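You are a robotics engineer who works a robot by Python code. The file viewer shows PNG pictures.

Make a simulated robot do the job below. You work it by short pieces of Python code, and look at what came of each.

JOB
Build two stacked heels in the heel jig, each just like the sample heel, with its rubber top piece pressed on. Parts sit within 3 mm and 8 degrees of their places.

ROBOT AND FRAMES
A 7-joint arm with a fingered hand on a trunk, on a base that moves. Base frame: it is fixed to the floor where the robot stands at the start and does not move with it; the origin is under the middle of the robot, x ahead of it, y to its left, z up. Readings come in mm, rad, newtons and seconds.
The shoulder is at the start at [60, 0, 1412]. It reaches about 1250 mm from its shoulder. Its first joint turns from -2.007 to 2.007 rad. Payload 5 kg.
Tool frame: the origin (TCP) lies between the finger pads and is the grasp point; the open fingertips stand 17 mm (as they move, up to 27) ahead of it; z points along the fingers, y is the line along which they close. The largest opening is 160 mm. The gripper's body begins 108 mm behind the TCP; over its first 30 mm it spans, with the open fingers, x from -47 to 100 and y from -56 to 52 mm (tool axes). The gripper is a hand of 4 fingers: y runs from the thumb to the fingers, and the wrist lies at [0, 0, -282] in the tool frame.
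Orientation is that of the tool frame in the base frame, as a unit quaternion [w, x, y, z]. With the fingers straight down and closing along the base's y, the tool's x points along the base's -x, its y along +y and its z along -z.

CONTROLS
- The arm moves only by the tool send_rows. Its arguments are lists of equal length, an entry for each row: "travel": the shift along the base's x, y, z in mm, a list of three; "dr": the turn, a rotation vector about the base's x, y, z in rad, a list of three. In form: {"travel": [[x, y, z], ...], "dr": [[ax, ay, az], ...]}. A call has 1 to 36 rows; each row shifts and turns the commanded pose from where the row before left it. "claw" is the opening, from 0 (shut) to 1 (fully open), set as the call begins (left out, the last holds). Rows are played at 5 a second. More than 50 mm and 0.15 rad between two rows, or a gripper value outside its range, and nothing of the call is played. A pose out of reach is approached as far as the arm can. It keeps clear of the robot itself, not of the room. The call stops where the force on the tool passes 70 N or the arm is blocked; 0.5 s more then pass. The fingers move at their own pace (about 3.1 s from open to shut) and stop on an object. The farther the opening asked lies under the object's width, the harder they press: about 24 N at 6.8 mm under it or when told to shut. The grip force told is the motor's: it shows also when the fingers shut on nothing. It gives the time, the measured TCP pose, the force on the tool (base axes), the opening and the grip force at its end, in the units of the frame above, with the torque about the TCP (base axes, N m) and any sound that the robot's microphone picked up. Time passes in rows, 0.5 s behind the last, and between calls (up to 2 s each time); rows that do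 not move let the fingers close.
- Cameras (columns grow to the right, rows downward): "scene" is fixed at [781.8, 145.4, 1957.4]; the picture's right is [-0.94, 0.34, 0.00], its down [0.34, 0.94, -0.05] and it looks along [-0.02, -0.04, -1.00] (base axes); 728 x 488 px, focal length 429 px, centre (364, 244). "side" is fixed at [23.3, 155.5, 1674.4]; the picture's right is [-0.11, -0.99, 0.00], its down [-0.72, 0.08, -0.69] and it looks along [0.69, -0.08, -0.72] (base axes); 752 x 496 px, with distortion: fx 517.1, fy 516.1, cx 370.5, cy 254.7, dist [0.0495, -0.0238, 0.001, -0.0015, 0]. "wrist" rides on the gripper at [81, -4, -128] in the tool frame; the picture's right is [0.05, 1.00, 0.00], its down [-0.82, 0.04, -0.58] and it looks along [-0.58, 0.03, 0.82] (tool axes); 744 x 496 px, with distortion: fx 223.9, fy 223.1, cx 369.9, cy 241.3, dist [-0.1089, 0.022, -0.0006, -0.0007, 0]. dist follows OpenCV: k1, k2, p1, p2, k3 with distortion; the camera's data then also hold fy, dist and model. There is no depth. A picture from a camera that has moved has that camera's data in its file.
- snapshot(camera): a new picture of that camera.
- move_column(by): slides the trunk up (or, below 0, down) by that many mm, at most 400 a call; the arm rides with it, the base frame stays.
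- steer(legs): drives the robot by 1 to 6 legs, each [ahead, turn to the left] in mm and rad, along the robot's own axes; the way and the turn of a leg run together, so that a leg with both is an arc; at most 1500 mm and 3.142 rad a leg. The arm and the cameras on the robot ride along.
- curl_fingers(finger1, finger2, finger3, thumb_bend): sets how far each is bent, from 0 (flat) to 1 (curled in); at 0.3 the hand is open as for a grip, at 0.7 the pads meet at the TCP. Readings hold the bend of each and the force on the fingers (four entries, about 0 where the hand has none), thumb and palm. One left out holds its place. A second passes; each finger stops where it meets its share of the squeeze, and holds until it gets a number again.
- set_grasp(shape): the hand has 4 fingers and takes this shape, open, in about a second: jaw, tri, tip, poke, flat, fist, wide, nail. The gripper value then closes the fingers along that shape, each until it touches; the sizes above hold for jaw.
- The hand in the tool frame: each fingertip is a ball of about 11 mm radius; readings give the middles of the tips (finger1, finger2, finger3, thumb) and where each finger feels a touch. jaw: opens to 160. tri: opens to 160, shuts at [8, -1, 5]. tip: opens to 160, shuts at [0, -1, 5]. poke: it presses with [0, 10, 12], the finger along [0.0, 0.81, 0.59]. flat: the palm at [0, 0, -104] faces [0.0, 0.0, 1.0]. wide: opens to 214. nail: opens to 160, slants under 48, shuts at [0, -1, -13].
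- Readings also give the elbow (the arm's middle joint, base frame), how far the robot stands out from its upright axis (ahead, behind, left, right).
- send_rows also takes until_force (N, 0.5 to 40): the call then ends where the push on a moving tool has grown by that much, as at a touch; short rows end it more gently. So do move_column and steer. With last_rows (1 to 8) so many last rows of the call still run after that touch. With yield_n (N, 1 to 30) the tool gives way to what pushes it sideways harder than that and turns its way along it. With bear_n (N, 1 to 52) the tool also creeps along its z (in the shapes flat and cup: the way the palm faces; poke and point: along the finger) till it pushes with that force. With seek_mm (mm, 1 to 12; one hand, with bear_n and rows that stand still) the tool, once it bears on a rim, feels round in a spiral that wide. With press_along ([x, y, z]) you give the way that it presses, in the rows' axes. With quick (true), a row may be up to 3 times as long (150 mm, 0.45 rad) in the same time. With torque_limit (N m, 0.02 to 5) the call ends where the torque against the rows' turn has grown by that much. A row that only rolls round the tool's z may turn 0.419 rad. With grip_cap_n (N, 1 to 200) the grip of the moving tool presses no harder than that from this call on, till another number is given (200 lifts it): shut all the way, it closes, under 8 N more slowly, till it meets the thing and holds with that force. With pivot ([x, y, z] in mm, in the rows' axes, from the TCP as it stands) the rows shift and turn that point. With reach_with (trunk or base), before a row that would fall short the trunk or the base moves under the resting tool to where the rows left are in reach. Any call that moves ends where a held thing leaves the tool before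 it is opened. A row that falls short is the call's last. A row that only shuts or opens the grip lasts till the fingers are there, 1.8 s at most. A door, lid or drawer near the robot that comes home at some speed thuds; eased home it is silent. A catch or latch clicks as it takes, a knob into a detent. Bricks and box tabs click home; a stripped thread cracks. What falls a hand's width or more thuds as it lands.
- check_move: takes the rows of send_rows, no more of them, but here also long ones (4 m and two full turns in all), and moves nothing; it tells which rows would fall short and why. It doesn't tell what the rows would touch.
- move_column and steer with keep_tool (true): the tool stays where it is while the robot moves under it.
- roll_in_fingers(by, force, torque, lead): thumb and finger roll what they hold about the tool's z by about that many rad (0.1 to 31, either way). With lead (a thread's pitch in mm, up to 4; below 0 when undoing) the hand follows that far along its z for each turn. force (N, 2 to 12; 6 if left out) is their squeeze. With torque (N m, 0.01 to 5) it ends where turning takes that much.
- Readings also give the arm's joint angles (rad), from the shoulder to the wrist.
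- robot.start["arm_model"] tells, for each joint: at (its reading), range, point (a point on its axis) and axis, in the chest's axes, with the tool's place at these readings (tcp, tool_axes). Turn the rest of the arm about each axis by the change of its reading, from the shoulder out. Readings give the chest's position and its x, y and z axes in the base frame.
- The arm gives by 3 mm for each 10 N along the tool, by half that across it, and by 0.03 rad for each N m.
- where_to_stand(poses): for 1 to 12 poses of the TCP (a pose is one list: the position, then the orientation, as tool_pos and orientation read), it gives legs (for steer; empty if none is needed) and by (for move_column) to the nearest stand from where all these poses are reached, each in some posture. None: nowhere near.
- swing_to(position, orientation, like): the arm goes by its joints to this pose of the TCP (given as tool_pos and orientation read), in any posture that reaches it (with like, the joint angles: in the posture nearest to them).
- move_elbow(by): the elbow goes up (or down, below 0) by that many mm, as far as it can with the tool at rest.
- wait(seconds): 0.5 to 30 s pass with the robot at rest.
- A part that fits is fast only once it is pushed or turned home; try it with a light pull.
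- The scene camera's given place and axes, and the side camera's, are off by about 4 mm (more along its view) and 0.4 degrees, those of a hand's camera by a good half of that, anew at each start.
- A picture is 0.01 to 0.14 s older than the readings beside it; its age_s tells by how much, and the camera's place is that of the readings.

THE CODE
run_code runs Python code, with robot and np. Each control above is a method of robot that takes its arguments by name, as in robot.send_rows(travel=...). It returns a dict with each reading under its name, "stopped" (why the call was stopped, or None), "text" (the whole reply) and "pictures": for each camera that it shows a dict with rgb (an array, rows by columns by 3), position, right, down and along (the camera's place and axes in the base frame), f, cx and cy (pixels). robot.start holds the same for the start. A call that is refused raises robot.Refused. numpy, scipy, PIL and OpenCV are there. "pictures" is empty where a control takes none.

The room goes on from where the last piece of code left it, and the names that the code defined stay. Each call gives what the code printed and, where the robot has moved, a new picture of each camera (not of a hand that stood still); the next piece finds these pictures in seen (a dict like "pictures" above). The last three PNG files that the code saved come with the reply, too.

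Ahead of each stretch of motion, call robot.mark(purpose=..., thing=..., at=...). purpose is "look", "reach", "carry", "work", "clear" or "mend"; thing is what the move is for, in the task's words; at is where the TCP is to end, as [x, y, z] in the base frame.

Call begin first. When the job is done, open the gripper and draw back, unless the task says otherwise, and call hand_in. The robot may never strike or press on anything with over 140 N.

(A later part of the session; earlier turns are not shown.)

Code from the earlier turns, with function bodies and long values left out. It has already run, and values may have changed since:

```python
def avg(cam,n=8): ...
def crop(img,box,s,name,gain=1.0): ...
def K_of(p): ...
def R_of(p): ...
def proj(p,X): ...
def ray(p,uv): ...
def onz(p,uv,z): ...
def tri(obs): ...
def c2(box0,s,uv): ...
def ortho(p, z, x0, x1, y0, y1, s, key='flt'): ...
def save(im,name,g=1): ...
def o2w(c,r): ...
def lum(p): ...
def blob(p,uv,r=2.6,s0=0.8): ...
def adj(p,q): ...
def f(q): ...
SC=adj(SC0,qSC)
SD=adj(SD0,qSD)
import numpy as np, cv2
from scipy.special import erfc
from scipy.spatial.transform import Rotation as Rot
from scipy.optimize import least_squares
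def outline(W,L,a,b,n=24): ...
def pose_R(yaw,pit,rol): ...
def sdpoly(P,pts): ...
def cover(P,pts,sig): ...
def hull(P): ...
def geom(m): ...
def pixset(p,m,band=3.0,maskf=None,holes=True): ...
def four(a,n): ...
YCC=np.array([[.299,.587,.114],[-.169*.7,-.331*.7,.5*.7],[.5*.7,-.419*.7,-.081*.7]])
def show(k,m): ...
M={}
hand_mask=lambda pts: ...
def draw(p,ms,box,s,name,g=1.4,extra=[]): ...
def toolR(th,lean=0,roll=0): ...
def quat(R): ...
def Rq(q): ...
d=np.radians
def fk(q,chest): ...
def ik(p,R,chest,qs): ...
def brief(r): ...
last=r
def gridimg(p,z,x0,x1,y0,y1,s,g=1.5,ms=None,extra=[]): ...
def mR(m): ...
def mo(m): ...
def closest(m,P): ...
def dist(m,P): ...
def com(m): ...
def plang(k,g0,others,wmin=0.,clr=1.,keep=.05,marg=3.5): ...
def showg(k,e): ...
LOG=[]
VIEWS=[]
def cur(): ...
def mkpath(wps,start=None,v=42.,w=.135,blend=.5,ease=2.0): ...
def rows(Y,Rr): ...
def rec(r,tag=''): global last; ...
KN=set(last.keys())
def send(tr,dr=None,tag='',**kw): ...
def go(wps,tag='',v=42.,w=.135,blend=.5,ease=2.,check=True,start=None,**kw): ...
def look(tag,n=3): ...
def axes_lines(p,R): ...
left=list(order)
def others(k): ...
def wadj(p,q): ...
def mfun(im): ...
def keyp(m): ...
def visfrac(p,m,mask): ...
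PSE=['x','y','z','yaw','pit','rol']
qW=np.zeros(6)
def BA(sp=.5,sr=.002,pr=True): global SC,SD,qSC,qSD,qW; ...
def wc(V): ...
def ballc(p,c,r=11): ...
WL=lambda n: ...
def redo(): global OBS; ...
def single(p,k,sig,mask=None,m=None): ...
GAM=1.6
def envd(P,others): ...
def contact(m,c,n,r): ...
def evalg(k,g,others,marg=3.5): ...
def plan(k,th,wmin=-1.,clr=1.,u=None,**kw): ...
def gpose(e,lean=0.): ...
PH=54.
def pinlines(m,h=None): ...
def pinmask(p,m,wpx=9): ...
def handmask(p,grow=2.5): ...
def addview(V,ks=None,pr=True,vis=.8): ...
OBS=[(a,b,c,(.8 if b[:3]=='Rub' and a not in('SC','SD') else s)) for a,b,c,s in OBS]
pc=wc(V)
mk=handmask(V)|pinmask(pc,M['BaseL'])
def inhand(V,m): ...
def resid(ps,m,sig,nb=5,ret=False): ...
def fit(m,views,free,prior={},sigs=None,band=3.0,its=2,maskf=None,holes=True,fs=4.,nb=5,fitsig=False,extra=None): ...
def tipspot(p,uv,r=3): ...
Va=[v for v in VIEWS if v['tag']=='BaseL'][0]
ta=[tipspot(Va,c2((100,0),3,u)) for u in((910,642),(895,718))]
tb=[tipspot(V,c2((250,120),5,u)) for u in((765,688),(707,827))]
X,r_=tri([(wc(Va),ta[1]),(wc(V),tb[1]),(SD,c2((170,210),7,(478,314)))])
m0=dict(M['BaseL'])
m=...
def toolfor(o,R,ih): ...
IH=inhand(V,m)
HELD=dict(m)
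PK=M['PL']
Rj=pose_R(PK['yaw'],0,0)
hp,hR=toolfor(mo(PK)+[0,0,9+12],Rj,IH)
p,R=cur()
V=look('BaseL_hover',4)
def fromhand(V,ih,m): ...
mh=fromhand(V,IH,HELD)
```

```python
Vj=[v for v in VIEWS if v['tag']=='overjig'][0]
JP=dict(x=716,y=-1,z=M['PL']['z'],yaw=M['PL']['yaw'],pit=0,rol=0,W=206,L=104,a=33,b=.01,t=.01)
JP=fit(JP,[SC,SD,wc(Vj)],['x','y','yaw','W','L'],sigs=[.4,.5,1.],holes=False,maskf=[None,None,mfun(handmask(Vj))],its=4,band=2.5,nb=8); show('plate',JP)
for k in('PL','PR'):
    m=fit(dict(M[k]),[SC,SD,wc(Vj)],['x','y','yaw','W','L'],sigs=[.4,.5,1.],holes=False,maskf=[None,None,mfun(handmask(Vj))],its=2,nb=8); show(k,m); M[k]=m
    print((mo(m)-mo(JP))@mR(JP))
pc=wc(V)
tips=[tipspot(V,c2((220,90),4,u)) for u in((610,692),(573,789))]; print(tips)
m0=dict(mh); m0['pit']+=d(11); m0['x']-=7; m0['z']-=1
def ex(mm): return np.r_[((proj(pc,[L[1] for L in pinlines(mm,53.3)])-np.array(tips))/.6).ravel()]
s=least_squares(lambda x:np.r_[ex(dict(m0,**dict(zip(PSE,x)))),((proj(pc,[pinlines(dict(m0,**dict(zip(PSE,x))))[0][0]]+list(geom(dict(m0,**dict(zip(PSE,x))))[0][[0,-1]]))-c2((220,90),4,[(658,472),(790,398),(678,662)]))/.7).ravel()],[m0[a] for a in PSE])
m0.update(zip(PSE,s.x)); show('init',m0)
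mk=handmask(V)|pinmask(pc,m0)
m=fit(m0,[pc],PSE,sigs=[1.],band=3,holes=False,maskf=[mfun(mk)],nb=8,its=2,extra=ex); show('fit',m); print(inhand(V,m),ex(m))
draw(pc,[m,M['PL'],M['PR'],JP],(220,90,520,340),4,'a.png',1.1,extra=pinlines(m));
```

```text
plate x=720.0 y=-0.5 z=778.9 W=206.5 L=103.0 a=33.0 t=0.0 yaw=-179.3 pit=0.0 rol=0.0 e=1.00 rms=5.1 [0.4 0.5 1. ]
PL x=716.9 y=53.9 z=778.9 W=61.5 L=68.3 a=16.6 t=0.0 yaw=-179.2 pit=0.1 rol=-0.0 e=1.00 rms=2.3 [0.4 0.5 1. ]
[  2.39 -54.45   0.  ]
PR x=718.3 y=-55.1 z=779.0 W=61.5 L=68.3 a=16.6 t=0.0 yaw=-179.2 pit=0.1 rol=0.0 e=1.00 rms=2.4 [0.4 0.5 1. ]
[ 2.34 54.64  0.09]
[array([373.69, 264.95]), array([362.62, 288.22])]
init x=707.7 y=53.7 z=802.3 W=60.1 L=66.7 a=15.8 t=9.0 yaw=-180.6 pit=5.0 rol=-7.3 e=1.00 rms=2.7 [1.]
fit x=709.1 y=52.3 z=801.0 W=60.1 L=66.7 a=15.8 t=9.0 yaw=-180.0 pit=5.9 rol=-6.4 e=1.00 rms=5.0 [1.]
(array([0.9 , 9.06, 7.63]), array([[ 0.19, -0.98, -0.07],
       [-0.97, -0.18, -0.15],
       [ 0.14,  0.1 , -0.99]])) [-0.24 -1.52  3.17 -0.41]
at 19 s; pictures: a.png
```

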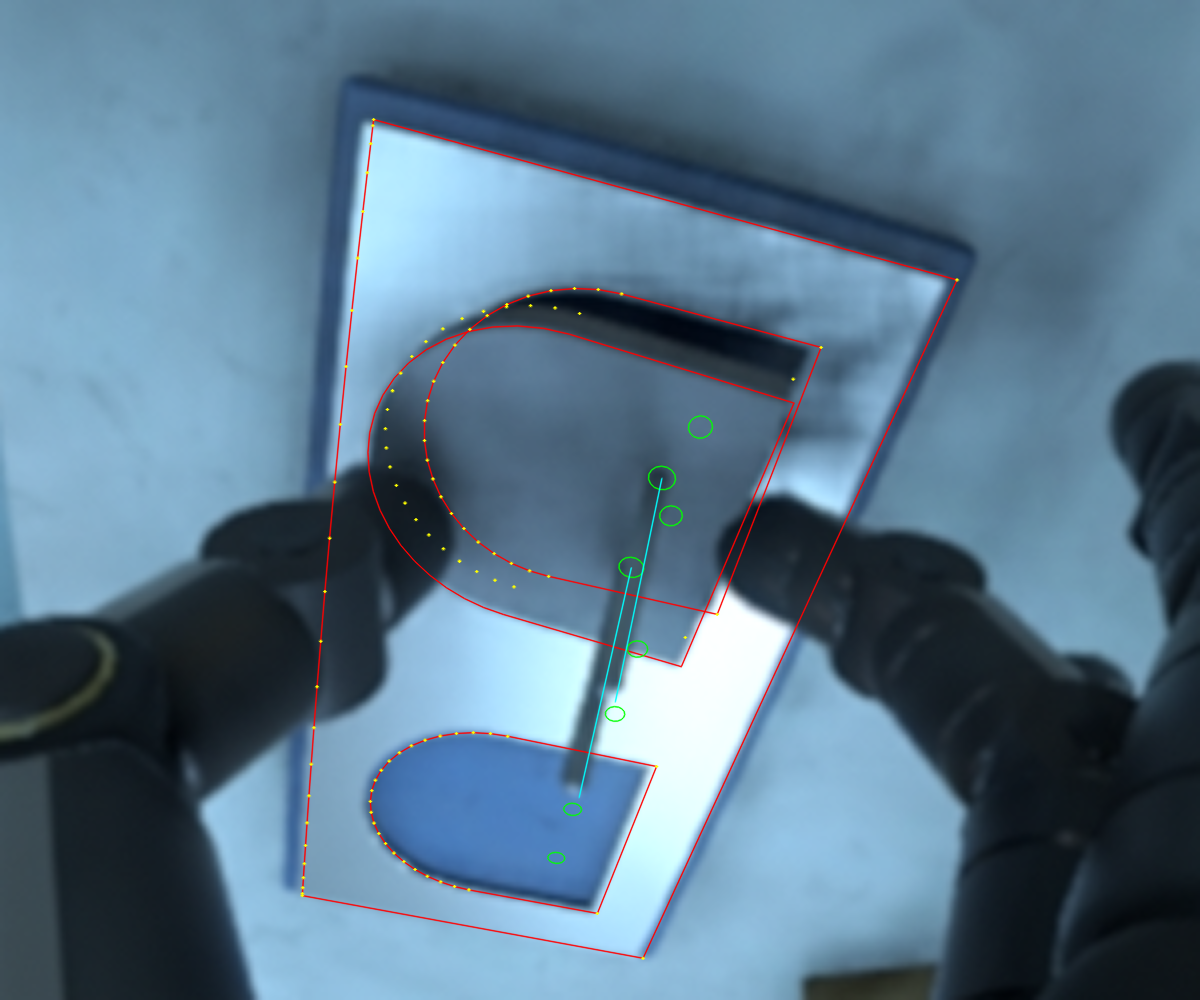

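```python
def silmask(p,m,grow=4):
    im=np.zeros((496,744),np.uint8); t,b=geom(m)[:2]
    cv2.fillConvexPoly(im,hull(np.r_[proj(p,t),proj(p,b)]).round().astype(np.int32),1)
    return cv2.dilate(im,cv2.getStructuringElement(cv2.MORPH_ELLIPSE,(2*grow+1,2*grow+1)))
def fitcam(V,models,mask,sp=1.5,sr=.004,pr=True):
    dq=V.get('dq',np.zeros(6)).copy(); p0=wadj(V,qW); S_=np.array([1,1,1,.005,.005,.005])
    for band,sig in((6,1.6),(3.2,1.),(3.,1.)):
        PS=[(pixset(adj(p0,dq),m,band,mfun(mask if not isinstance(mask,list) else mask[i]),False),m) for i,m in enumerate(models)]; PS=[a for a in PS if len(a[0]['pts'])>150]
        def f(x):
            q=dq+x*S_; p=adj(p0,q); out=[]
            for ps,m in PS: ps['p']=p; out.append(resid(ps,m,sig,12))
            return np.concatenate(out+[np.repeat(q/[sp,sp,sp,sr,sr,sr]*2,16)])
        def jac(x):
            f0=f(x); return np.stack([(f(x+0.02*e)-f0)/0.02 for e in np.eye(6)],1)
        s=least_squares(f,np.zeros(6),jac=jac,loss='soft_l1',f_scale=4,max_nfev=12,xtol=1e-3,ftol=1e-4); dq=dq+s.x*S_
    V['dq']=dq
    if pr: print('dq',dq*[1,1,1,1e3,1e3,1e3],'rms',np.std(s.fun).round(1),[len(a[0]['pts']) for a in PS])
mh=m
mk=handmask(V,4)|silmask(wc(V),m,6)|pinmask(wc(V),m,13)
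fitcam(V,[JP,M['PL'],M['PR']],mk)
pc=wc(V)
def t2w(V,X):
    pc=wadj(V,qW); p2=wc(V); Rw=R_of(p2).T@R_of(pc); return p2['position']+Rw@(V['tp']+V['tR']@np.array(X,float)-pc['position'])
tips=c2((220,90),4,[(610,690),(573,787)])
tc=[t2w(V,last['touch'][i]) for i in(1,3)]
def ex(mm): return np.r_[((proj(pc,[L[1] for L in pinlines(mm,53.3)])-np.array(tips))/.3).ravel(),dist(mm,tc)/.7]
m0=fromhand(V,inhand(dict(V,dq=np.zeros(6)),mh),mh)
mk=handmask(V)|pinmask(pc,m0)
m=fit(m0,[pc],PSE,sigs=[1.],band=3,holes=False,maskf=[mfun(mk)],nb=10,its=3,extra=ex); show('fit',m); print(inhand(V,m),ex(m),[(t-mo(m))@mR(m) for t in tc])
draw(pc,[m,M['PL'],M['PR'],JP],(220,90,520,340),4,'a.png',1.1,extra=pinlines(m));
```

```text
dq [ 2.77  0.84 -0.06 -2.17  6.27 -2.41] rms 4.7 [3558, 306, 1183]
fit x=710.7 y=52.4 z=800.0 W=60.1 L=66.7 a=15.8 t=9.0 yaw=179.8 pit=6.4 rol=-5.8 e=1.00 rms=4.6 [1.]
(array([0.49, 8.93, 8.57]), array([[ 0.19, -0.98, -0.06],
       [-0.97, -0.18, -0.16],
       [ 0.15,  0.09, -0.98]])) [-0.09  0.99  1.23  0.83  0.62  0.62] [array([-15.47,  -3.53,   0.43]), array([51.1 ,  3.78, -1.16])]
at 19 s; pictures: a.png
```

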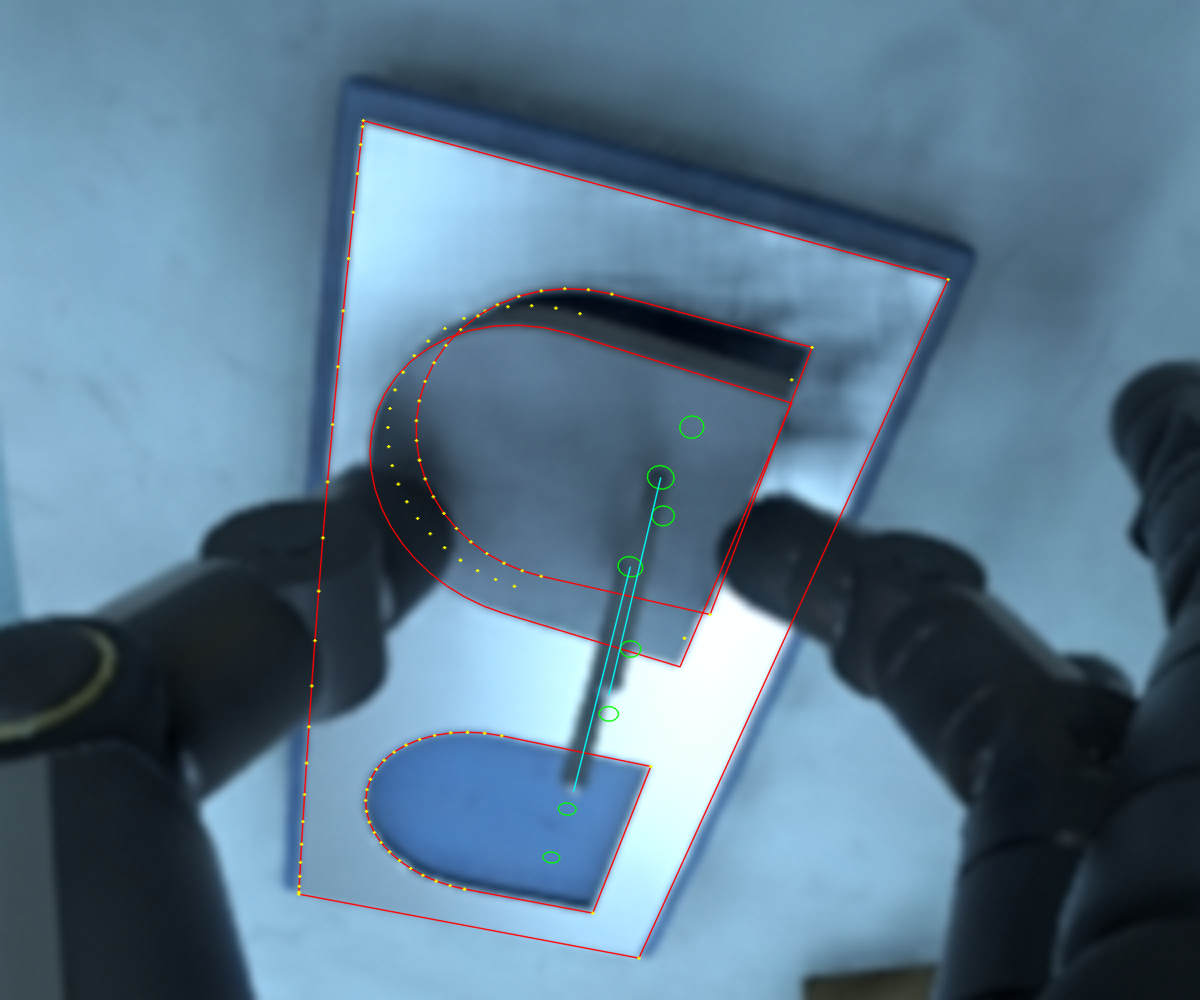

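```python
def true_tool(V):
    pc=wadj(V,qW); p2=wc(V); Rw=R_of(p2).T@R_of(pc)
    return p2['position']+Rw@(V['tp']-pc['position']),Rw@V['tR']
def rel_target(V,m,o,R):
    # tool pose (in readings) that takes the held part from m to (o,R)
    tp,tR=true_tool(V); dR=R@mR(m).T
    return V['tp']+(o+dR@(tp-mo(m))-tp),dR@V['tR']
IH=inhand(V,m); HELD=dict(m); PK=M['PL']
Rt=pose_R(PK['yaw'],d(5),0); apexl=np.array([66.7-15.8,0,-9])
apexw=mo(PK)+pose_R(PK['yaw'],0,0)@[PK['L']-PK['a']-.9,0,0]
ot=apexw+[0,0,2.5]-Rt@apexl
tp,tR=rel_target(V,m,ot,Rt); print(tp-cur()[0])
go([(tp,tR)],'align',v=6,w=.05,ease=1,check=False); print(last['touch'])
V=look('BaseL_h2',4)
def pinfit(p,m,i):
    pass
m0=fromhand(V,IH,HELD)
mk=handmask(V,4)|silmask(wc(V),m0,6)|pinmask(wc(V),m0,13)
fitcam(V,[JP,M['PL'],M['PR']],mk); pc=wc(V); m0=fromhand(V,IH,HELD); show('pred',m0); print(ot)
draw(pc,[m0,M['PL'],M['PR'],JP],(220,90,520,340),4,'a.png',1.1,extra=pinlines(m0));
```

```text
[ 5.53  2.4  -4.83]
[align] t=20.1 stop=None pos=[706.5, 52.2, 803.5] F=[0.8, 0.6, -0.6] gap=48.7 grip=13.5 f2=[ 0.2 31.3  4.7] th=[ -0.1 -37.2   4.2] ff=[0.0, 11.0, 0.1, 0.0, 11.4, 0.0] q=[-0.37  0.78 -0.25  2.14  0.32  0.32 -0.33] {'touch': [None, [1.0, 24.1, 5.2], None, [7.3, -41.5, 17.4]], "joints allow a turn about the tool's z of": [4.189, -4.014]}
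   err [ 0.4  0.2 -0.6] [0.01 0.11 0.13]
[None, [1.0, 24.1, 5.2], None, [7.3, -41.5, 17.4]]
dq [ 1.05  0.8  -1.09 -3.13  2.59 -1.52] rms 6.2 [3484, 1108]
pred x=715.2 y=54.0 z=793.4 W=60.1 L=66.7 a=15.8 t=9.0 yaw=-179.0 pit=5.1 rol=0.0 e=1.00 rms=4.6 [1.]
[716.    53.92 794.82]
at 20 s; pictures: scene, wrist, side, a.png
```

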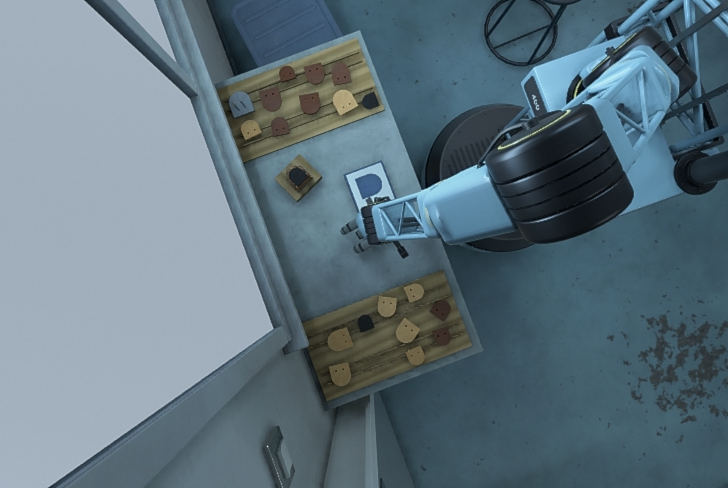

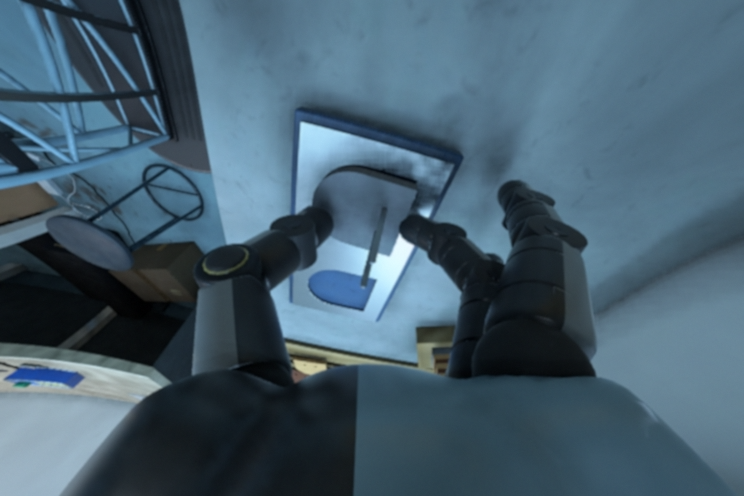

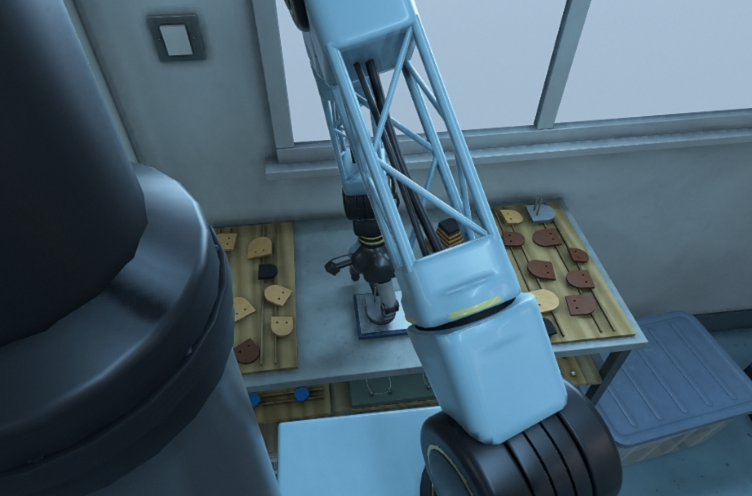

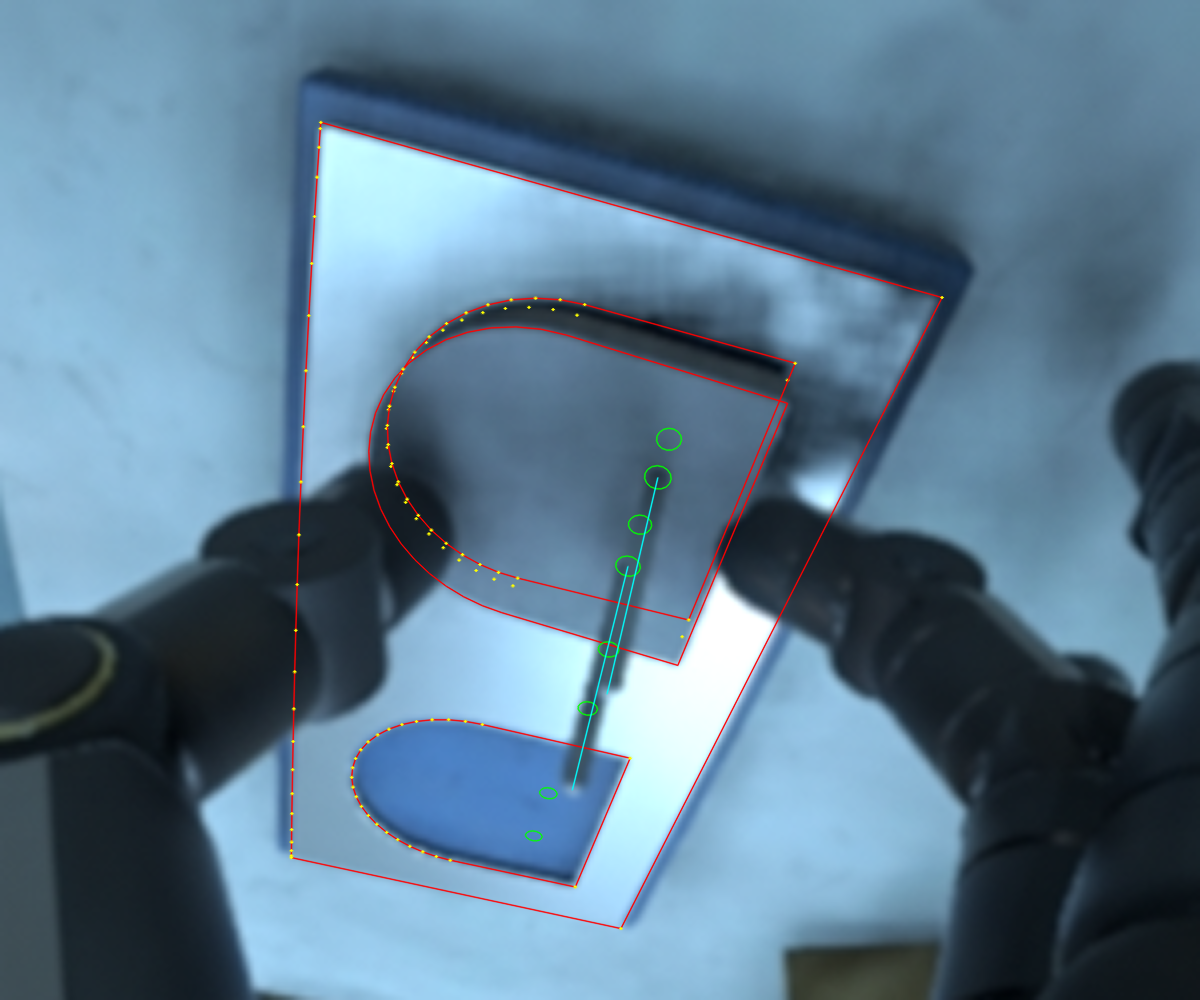

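```python
for v in VIEWS: print(v['tag'],v['tR'].T@(v['position']-v['tp']),Rot.from_matrix(v['tR'].T@R_of(v).T).as_rotvec()*1000)
send([[.5,0,-1]]+[[0,0,-1.5]]*5,tag='lower',until_force=1.5); print(last['touch'],last.get('torque'))
V=look('BaseL_h3',4)
m0=fromhand(V,IH,HELD)
mk=handmask(V,4)|silmask(wc(V),m0,6)|pinmask(wc(V),m0,13)
fitcam(V,[JP,M['PL'],M['PR']],mk); pc=wc(V); m0=fromhand(V,IH,HELD); show('pred',m0)
draw(pc,[m0,M['PL'],M['PR'],JP],(220,90,520,340),4,'a.png',1.1,extra=pinlines(m0));
```

```text
start2 [  80.05   -4.36 -128.54] [-491.48 -465.55 1465.35]
overjig [  80.96   -3.46 -128.32] [-486.48 -467.9  1464.58]
BaseL [  79.81   -5.65 -127.22] [-491.68 -461.55 1467.56]
start [  80.56   -4.4  -129.54] [-492.3  -467.   1466.64]
BaseL_grip [  80.76   -3.29 -128.32] [-490.8  -468.11 1468.49]
BaseL_hover [  81.09   -3.83 -127.99] [-489.85 -466.17 1464.84]
BaseL_h2 [  81.89   -3.84 -128.73] [-494.12 -465.48 1467.43]
[lower] t=21.7 stop=stopped in row 6: the force on the tool changed by as much as was asked; the commanded pose now lies on the row's line, as far along as the tool got pos=[708.6, 53.4, 797.5] F=[0.3, -0.7, 1.1] gap=48.7 grip=14.1 f2=[ 0.2 31.3  4.7] th=[ -0.1 -37.2   4.2] ff=[0.0, 11.6, 0.1, 0.0, 11.4, 0.0] q=[-0.37  0.8  -0.25  2.13  0.32  0.31 -0.33] {'touch': [None, [2.0, 24.0, 5.9], None, [7.3, -40.4, 17.2]], "joints allow a turn about the tool's z of": [4.189, -4.014], 'stopped in row 6': "the force on the tool changed by as much as was asked; the commanded pose now lies on the row's line, as far along as the tool got"}
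[None, [2.0, 24.0, 5.9], None, [7.3, -40.4, 17.2]] [0.01, -0.02, -0.01]
Traceback (most recent call last):
  File "code29", line 7, in <module>
    fitcam(V,[JP,M['PL'],M['PR']],mk); pc=wc(V); m0=fromhand(V,IH,HELD); show('pred',m0)
    ~~~~~~^^^^^^^^^^^^^^^^^^^^^^^^^^^
  File "code27", line 9, in fitcam
    PS=[(pixset(adj(p0,dq),m,band,mfun(mask if not isinstance(mask,list) else mask[i]),False),m) for i,m in enumerate(models)]; PS=[a for a in PS if len(a[0]['pts'])>150]
         ~~~~~~^^^^^^^^^^^^^^^^^^^^^^^^^^^^^^^^^^^^^^^^^^^^^^^^^^^^^^^^^^^^^^^^^^^^^^^^^^^^^^
  File "code8", line 51, in pixset
    c=T.mean(0); d=pts-c; ang=np.arctan2(d[:,1],d[:,0]); d=d/np.abs(d).max()
                                                             ~~~~~~~~~~~~~^^
ValueError: zero-size array to reduction operation maximum which has no identity
at 22 s; pictures: scene, wrist, side
```

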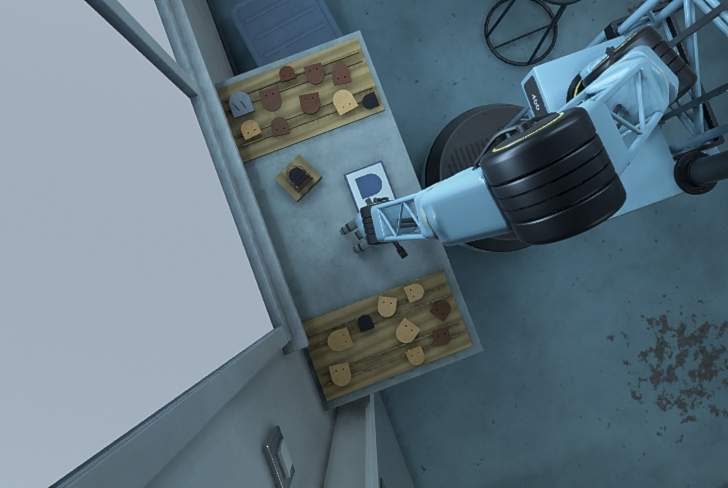

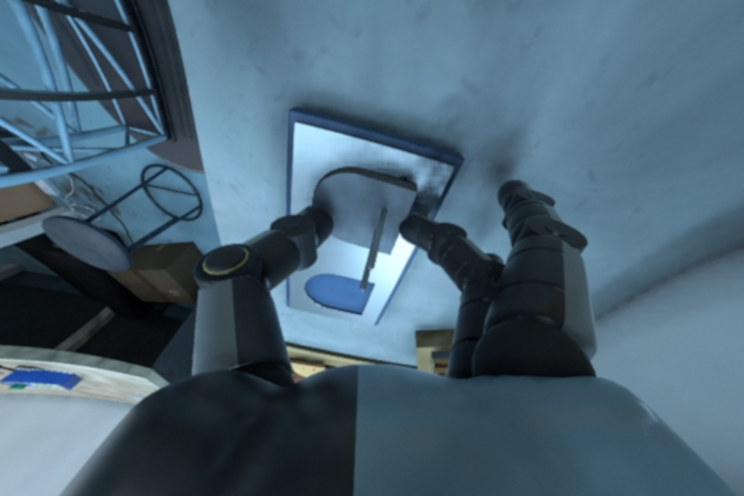

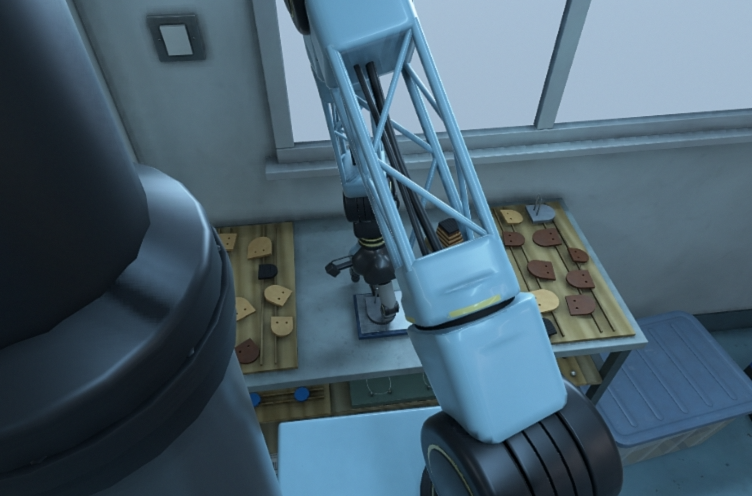

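```python
MT=np.mean([v['tR'].T@(v['position']-v['tp']) for v in VIEWS],0); MR=Rot.from_matrix([v['tR'].T@R_of(v).T for v in VIEWS]).mean().as_matrix()
print(MT,MR)
def mixR(A,B,w): return Rot.from_rotvec(w*Rot.from_matrix(B@A.T).as_rotvec()).as_matrix()@A
def setpose(V,p,R):
    V['tp'],V['tR']=p.copy(),R.copy(); V['position']=p+R@MT; V['right'],V['down'],V['along']=(R@MR).T
def camtool(V):
    R=R_of(V).T@MR.T; return V['position']-R@MT,R
for v in VIEWS:
    old=wc(v); a,A=camtool(v); setpose(v,(a+v['tp'])/2,mixR(A,v['tR'],.5))
    if 'dq' in v:
        n=wadj(v,qW); v['dq']=np.r_[old['position']-n['position'],Rot.from_matrix(R_of(old).T@R_of(n)).as_rotvec()]
EST=[VIEWS[-1]['tp'].copy(),VIEWS[-1]['tR'].copy()]
def cur(): return EST[0].copy(),EST[1].copy()
def send(tr,dr=None,tag='',**kw):
    if dr is None: dr=[[0,0,0]]*len(tr)
    tr=[[float(a) for a in t] for t in tr]; dr=[[float(a) for a in t] for t in dr]
    r=robot.send_rows(travel=tr,dr=dr,**kw); pm,Rm=np.array(r['tool_pos']),Rq(r['orientation'])
    Ps=[EST[0]];Rs=[EST[1]]
    for t,a in zip(tr,dr): Ps.append(Ps[-1]+t); Rs.append(Rot.from_rotvec(a).as_matrix()@Rs[-1])
    p,R=Ps[-1],Rs[-1]
    if r['stopped'] and len(Ps)>1:
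        best=1e9
        for i in range(len(tr)):
            for s in np.linspace(0,1,21):
                q=Ps[i]*(1-s)+Ps[i+1]*s; e=np.linalg.norm(q-pm)
                if e<best: best=e;p=q;R=mixR(Rs[i],Rs[i+1],s)
    r['dev']=np.r_[pm-p,Rot.from_matrix(Rm@R.T).as_rotvec()*1000]
    w=1. if ('bear_n' in kw or 'yield_n' in kw or np.linalg.norm(pm-p)>3.5) else .3
    EST[0]=p+(pm-p)*w; EST[1]=mixR(R,Rm,w)
    return rec(r,tag)
def rec(r,tag=''):
    global last
    last=r; LOG.append((tag,{k:v for k,v in r.items() if k!='pictures'})); ft=np.array(r['fingertips'])
    ex={k:v for k,v in r.items() if k not in KN and k not in('dev',) and not k.startswith('stopped in') and not k.startswith('joints allow')}
    print(f"[{tag}] t={r['t']} stop={r['stopped'] and r['stopped'][:60]} pos={r['tool_pos']} dev={np.round(r.get('dev',0),1)} F={r['force']} gap={r['finger_gap']} grip={r['grip_force']} f2={ft[1]} th={ft[3]} ff={r['finger forces']} q={np.round(r['joint angles'],2)}",ex)
    return r
def go(wps,tag='',v=42.,w=.135,blend=.5,ease=2.,check=False,**kw):
    Y,Rr=mkpath(wps,None,v,w,blend,ease); tr,dr=rows(Y,Rr)
    if check and len(tr)<=36:
        c=robot.check_move(travel=tr,dr=dr)
        if 'every row is in reach' not in c['text']: raise RuntimeError(c['text'])
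    while tr:
        r=send(tr[:36],dr[:36],tag,**kw); tr=tr[36:]; dr=dr[36:]
        if r['stopped']: break
    return r
def look(tag,n=3):
    p=avg('wrist',n); a,A=camtool(p); EST[0]=EST[0]+(a-EST[0])*.25; EST[1]=mixR(EST[1],A,.25)
    setpose(p,*cur()); p['tag']=tag; p['tips']=np.array(last['fingertips']); p['touch']=last.get('touch'); VIEWS.append(p); return p
_pixset=pixset
def pixset(p,m,band=3.0,maskf=None,holes=True):
    try: return _pixset(p,m,band,maskf,holes)
    except ValueError: return dict(pts=[])
V=VIEWS[-1]; Vh=[v for v in VIEWS if v['tag']=='BaseL_hover'][0]; IH=inhand(Vh,HELD)
m0=fromhand(V,IH,HELD)
mk=handmask(V,4)|silmask(wc(V),m0,6)|pinmask(wc(V),m0,13)
fitcam(V,[JP,M['PL'],M['PR']],mk); pc=wc(V); m0=fromhand(V,IH,HELD); show('pred',m0)
draw(pc,[m0,M['PL'],M['PR'],JP],(220,90,520,340),4,'a.png',1.1,extra=pinlines(m0));
crop(V['rgb'],(290,140,450,300),7,'b.png',1.6)
```

```text
[  80.67   -4.17 -128.38] [[ 0.05 -0.82 -0.58]
 [ 1.    0.04  0.03]
 [-0.   -0.58  0.82]]
dq [ 0.63  0.75 -1.56 -6.33  1.37 -0.89] rms 6.2 [3588, 1126]
pred x=717.0 y=54.0 z=787.8 W=60.1 L=66.7 a=15.8 t=9.0 yaw=-179.0 pit=5.3 rol=0.2 e=1.00 rms=4.6 [1.]
at 22 s; pictures: a.png, b.png
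```

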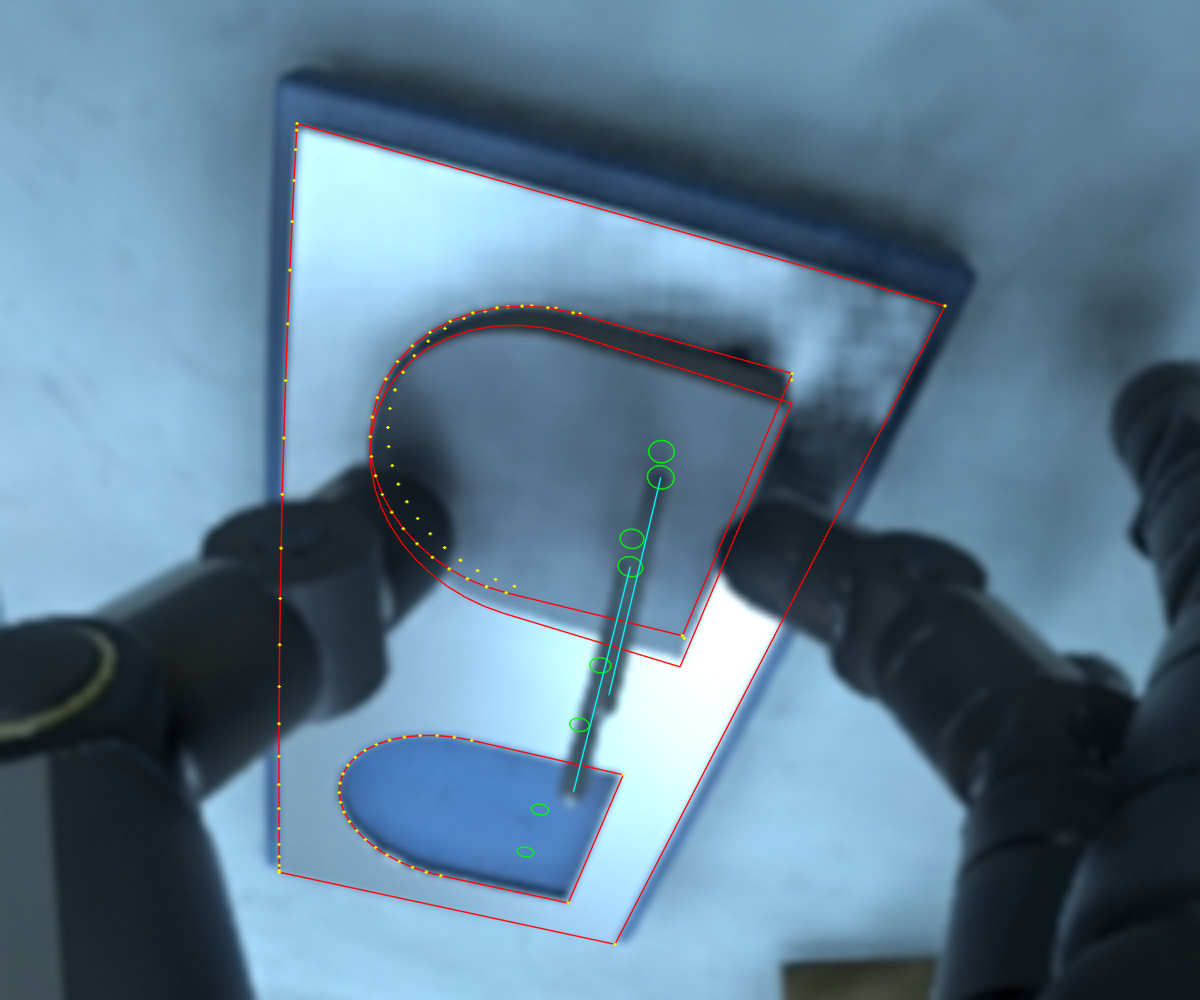

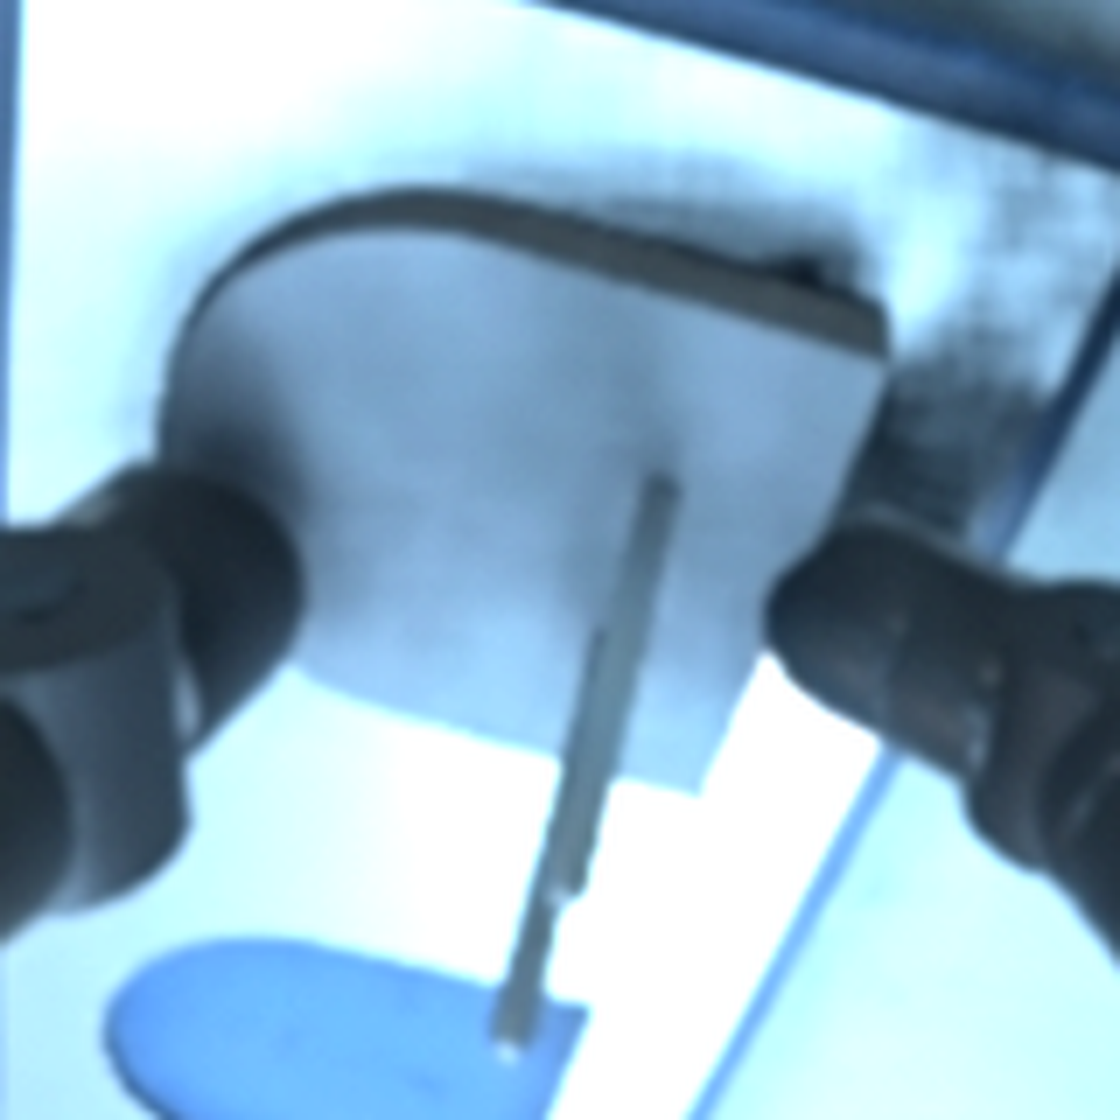

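```python
tips=c2((290,140),7,[(565,897),(509,1050)])
tc=[t2w(V,last['touch'][i]) for i in(1,3)]
mk=handmask(V)|pinmask(pc,m0)
m=fit(m0,[pc],PSE,sigs=[1.],band=3,holes=False,maskf=[mfun(mk)],nb=10,its=3,extra=ex); show('fit',m); print(ex(m))
b=geom(m)[1]; l=(b-mo(PK))@pose_R(PK['yaw'],0,0)
flat=dict(PK,t=30,z=PK['z']+15)
O=geom(PK)[0][:,:2]
print(np.c_[l,sdpoly(O,b[:,:2])[0].max(1)][[0,1,4,7,10,13,16,19,22,24,25]])
draw(pc,[m,M['PL']],(290,140,450,300),7,'a.png',1.3,extra=pinlines(m));
```

```text
fit x=716.8 y=54.0 z=788.2 W=60.1 L=66.7 a=15.8 t=9.0 yaw=-178.5 pit=5.0 rol=-3.2 e=1.00 rms=5.3 [1.]
[0.1  0.86 0.6  0.39 0.   0.  ]
[[-15.91 -30.75   3.31   0.02]
 [ 20.6  -30.29   0.14  -0.44]
 [ 32.49 -27.66  -1.04  -0.74]
 [ 42.32 -20.5   -2.29  -1.11]
 [ 48.47  -9.99  -3.41  -1.46]
 [ 49.92   2.13  -4.22  -1.7 ]
 [ 46.43  13.84  -4.58  -1.72]
 [ 38.58  23.22  -4.43  -1.54]
 [ 27.66  28.7   -3.8   -1.2 ]
 [ 19.57  29.71  -3.16  -1.02]
 [-16.94  29.25   0.02   0.34]]
at 22 s; pictures: a.png
```

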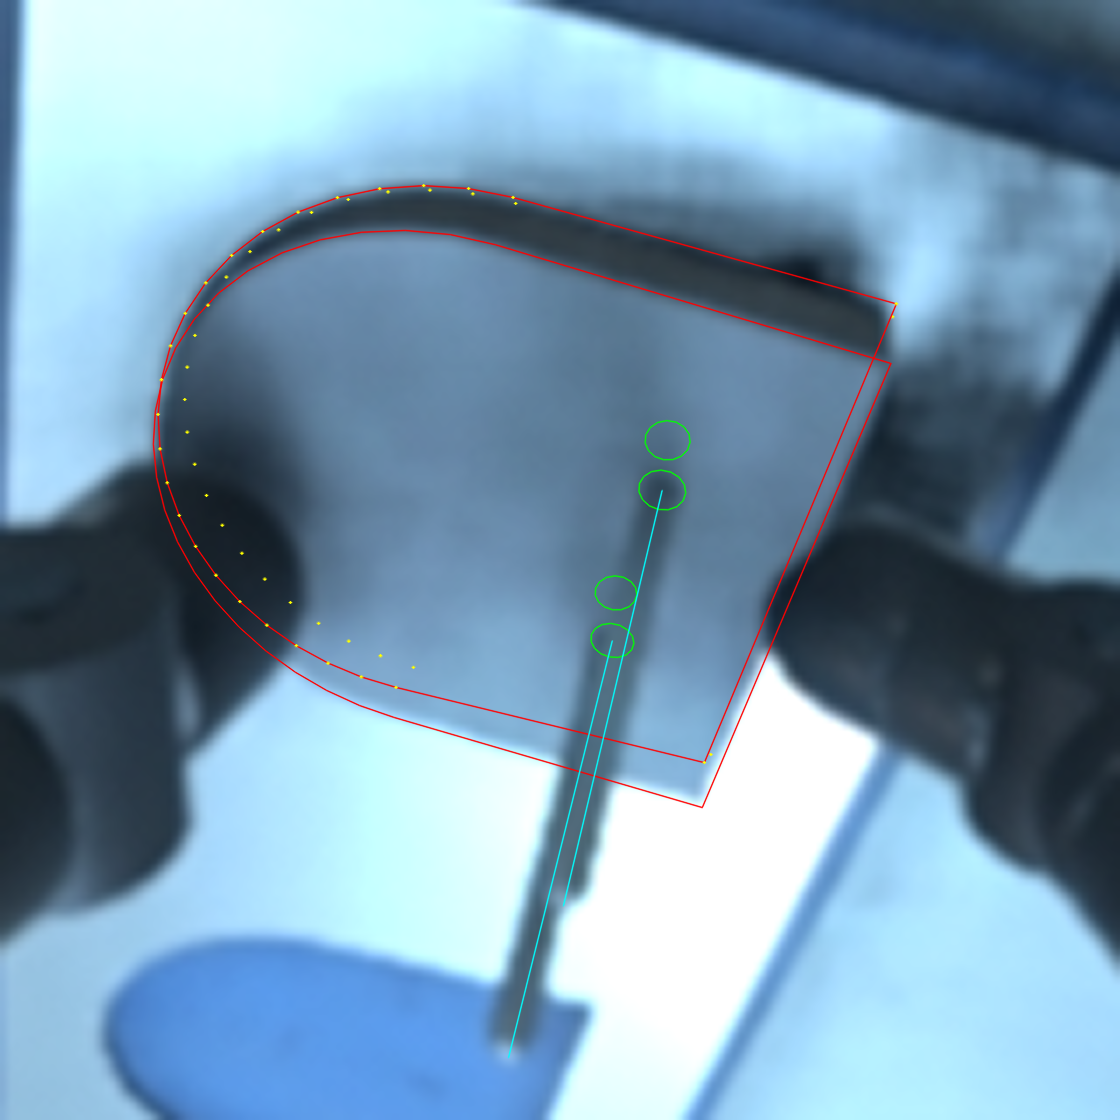

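```python
send([[-.9,-.8,0],[0,0,0],[0,0,-1],[0,0,-1]],tag='ease',until_force=2.)
V=look('BaseL_h4',3)
m0=fromhand(V,inhand(VIEWS[-2],m),m)
mk=handmask(V,4)|silmask(wc(V),m0,6)|pinmask(wc(V),m0,13)
fitcam(V,[JP,M['PL'],M['PR']],mk); pc=wc(V); m0=fromhand(V,inhand(VIEWS[-2],m),m); show('pred',m0)
draw(pc,[m0,M['PL']],(290,140,450,300),7,'a.png',1.3,extra=pinlines(m0));
```

```text
[ease] t=23.0 stop=stopped in row 4: the force on the tool changed by as much a pos=[708.3, 53.2, 797.9] dev=[-0.2  0.2  0.4 -0.9 -3.1  0.2] F=[1.9, -2.6, 0.1] gap=48.3 grip=13.8 f2=[ 0.6 32.8  5.2] th=[ -0.1 -37.2   4.2] ff=[0.0, 12.2, 0.0, 0.0, 10.9, 0.0] q=[-0.37  0.8  -0.25  2.14  0.32  0.31 -0.33] {'touch': [None, [1.2, 23.9, 6.4], None, [6.7, -41.2, 18.2]]}
dq [ 0.24  0.36 -1.42 -5.92  2.58 -1.09] rms 5.9 [3583, 1121]
pred x=715.9 y=54.0 z=788.5 W=60.1 L=66.7 a=15.8 t=9.0 yaw=-178.5 pit=5.0 rol=-3.2 e=1.00 rms=5.3 [1.]
at 23 s; pictures: scene, wrist, side, a.png
```

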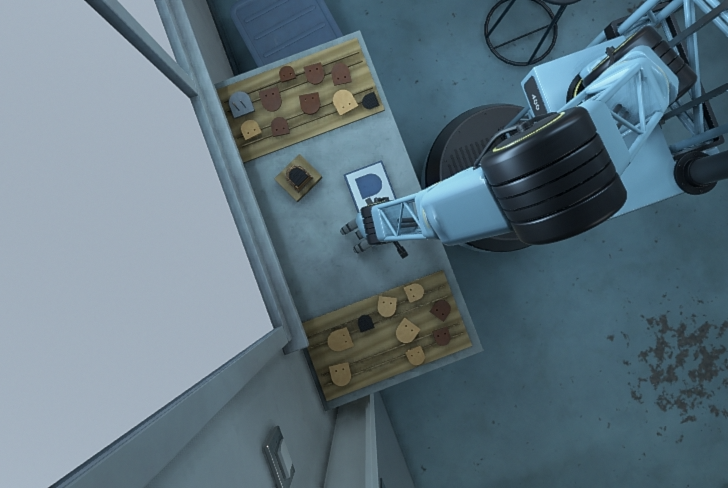

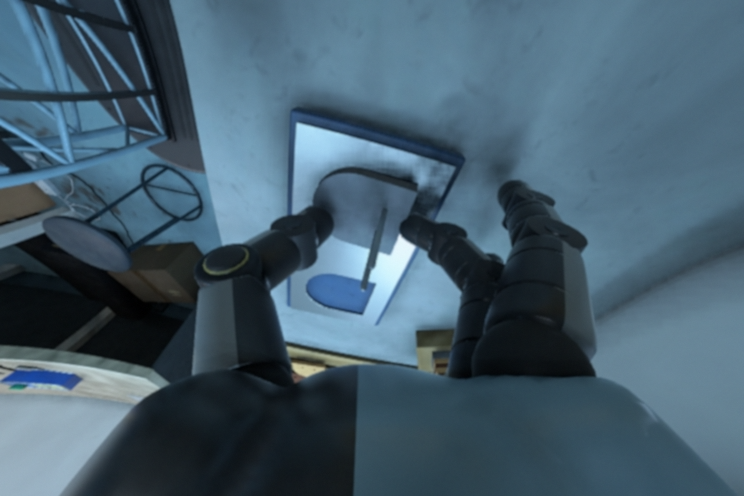

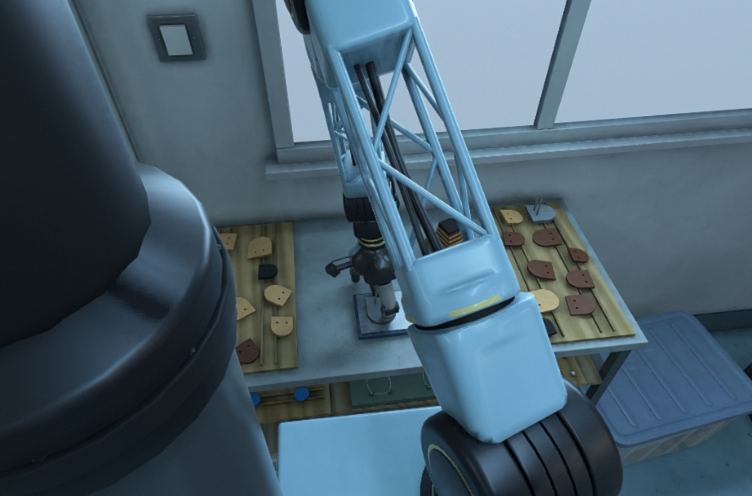

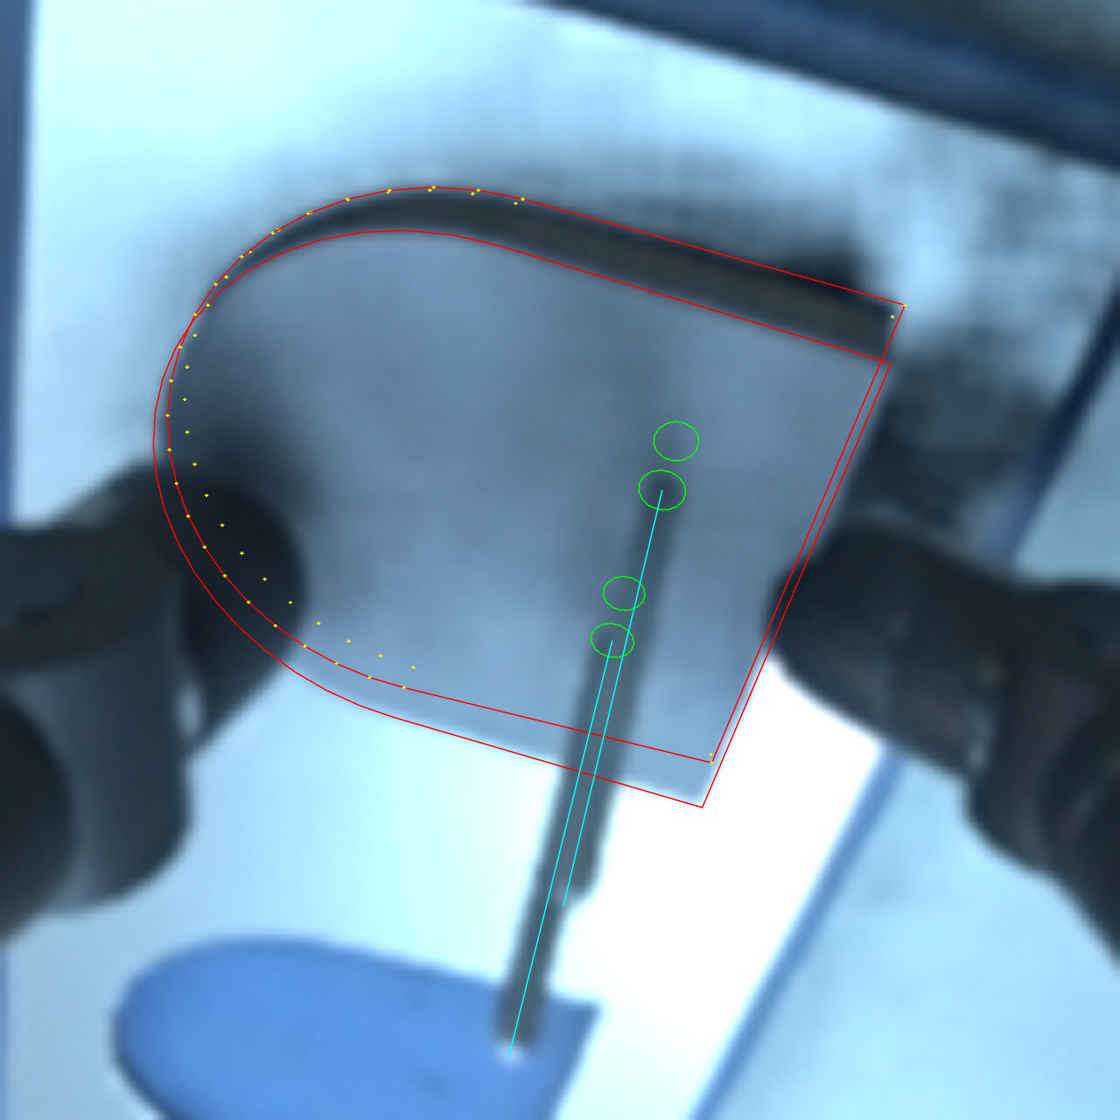

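```python
robot.mark(purpose='clear',thing='heel base plate',at=(cur()[0]+[0,0,70]).round().tolist())
send([[0,-.3,0],[0,0,0],[0,0,0],[0,0,0]],tag='open',claw=76/160)
V=look('BaseL_rel',4)
m0=dict(M['BaseL'],x=PK['x'],y=PK['y'],z=PK['z']+5,yaw=PK['yaw'],pit=0,rol=0)
mk=handmask(V,4)|silmask(wc(V),m0,6)|pinmask(wc(V),m0,13)
fitcam(V,[JP,M['PR']],mk); pc=wc(V)
draw(pc,[m0,M['PL']],(290,140,450,300),7,'a.png',1.3,extra=pinlines(m0));
```

```text
[open] t=25.5 stop=None pos=[706.6, 51.7, 798.5] dev=[-1.6 -1.5  0.7  0.2  2.4  1.8] F=[-0.3, 0.6, 0.6] gap=75.6 grip=0.1 f2=[-0.3 48.7  4.8] th=[ -0.3 -50.    3.4] ff=[0.0, 0.0, 0.0, 0.1, 0.0, 0.1] q=[-0.37  0.8  -0.25  2.14  0.32  0.31 -0.33] {'mean force': [-0.42, 0.15, -0.13]}
dq [-1.03  0.01 -1.51 -4.12 -5.27 -1.04] rms 7.8 [3731, 1127]
at 26 s; pictures: scene, wrist, side, a.png
```

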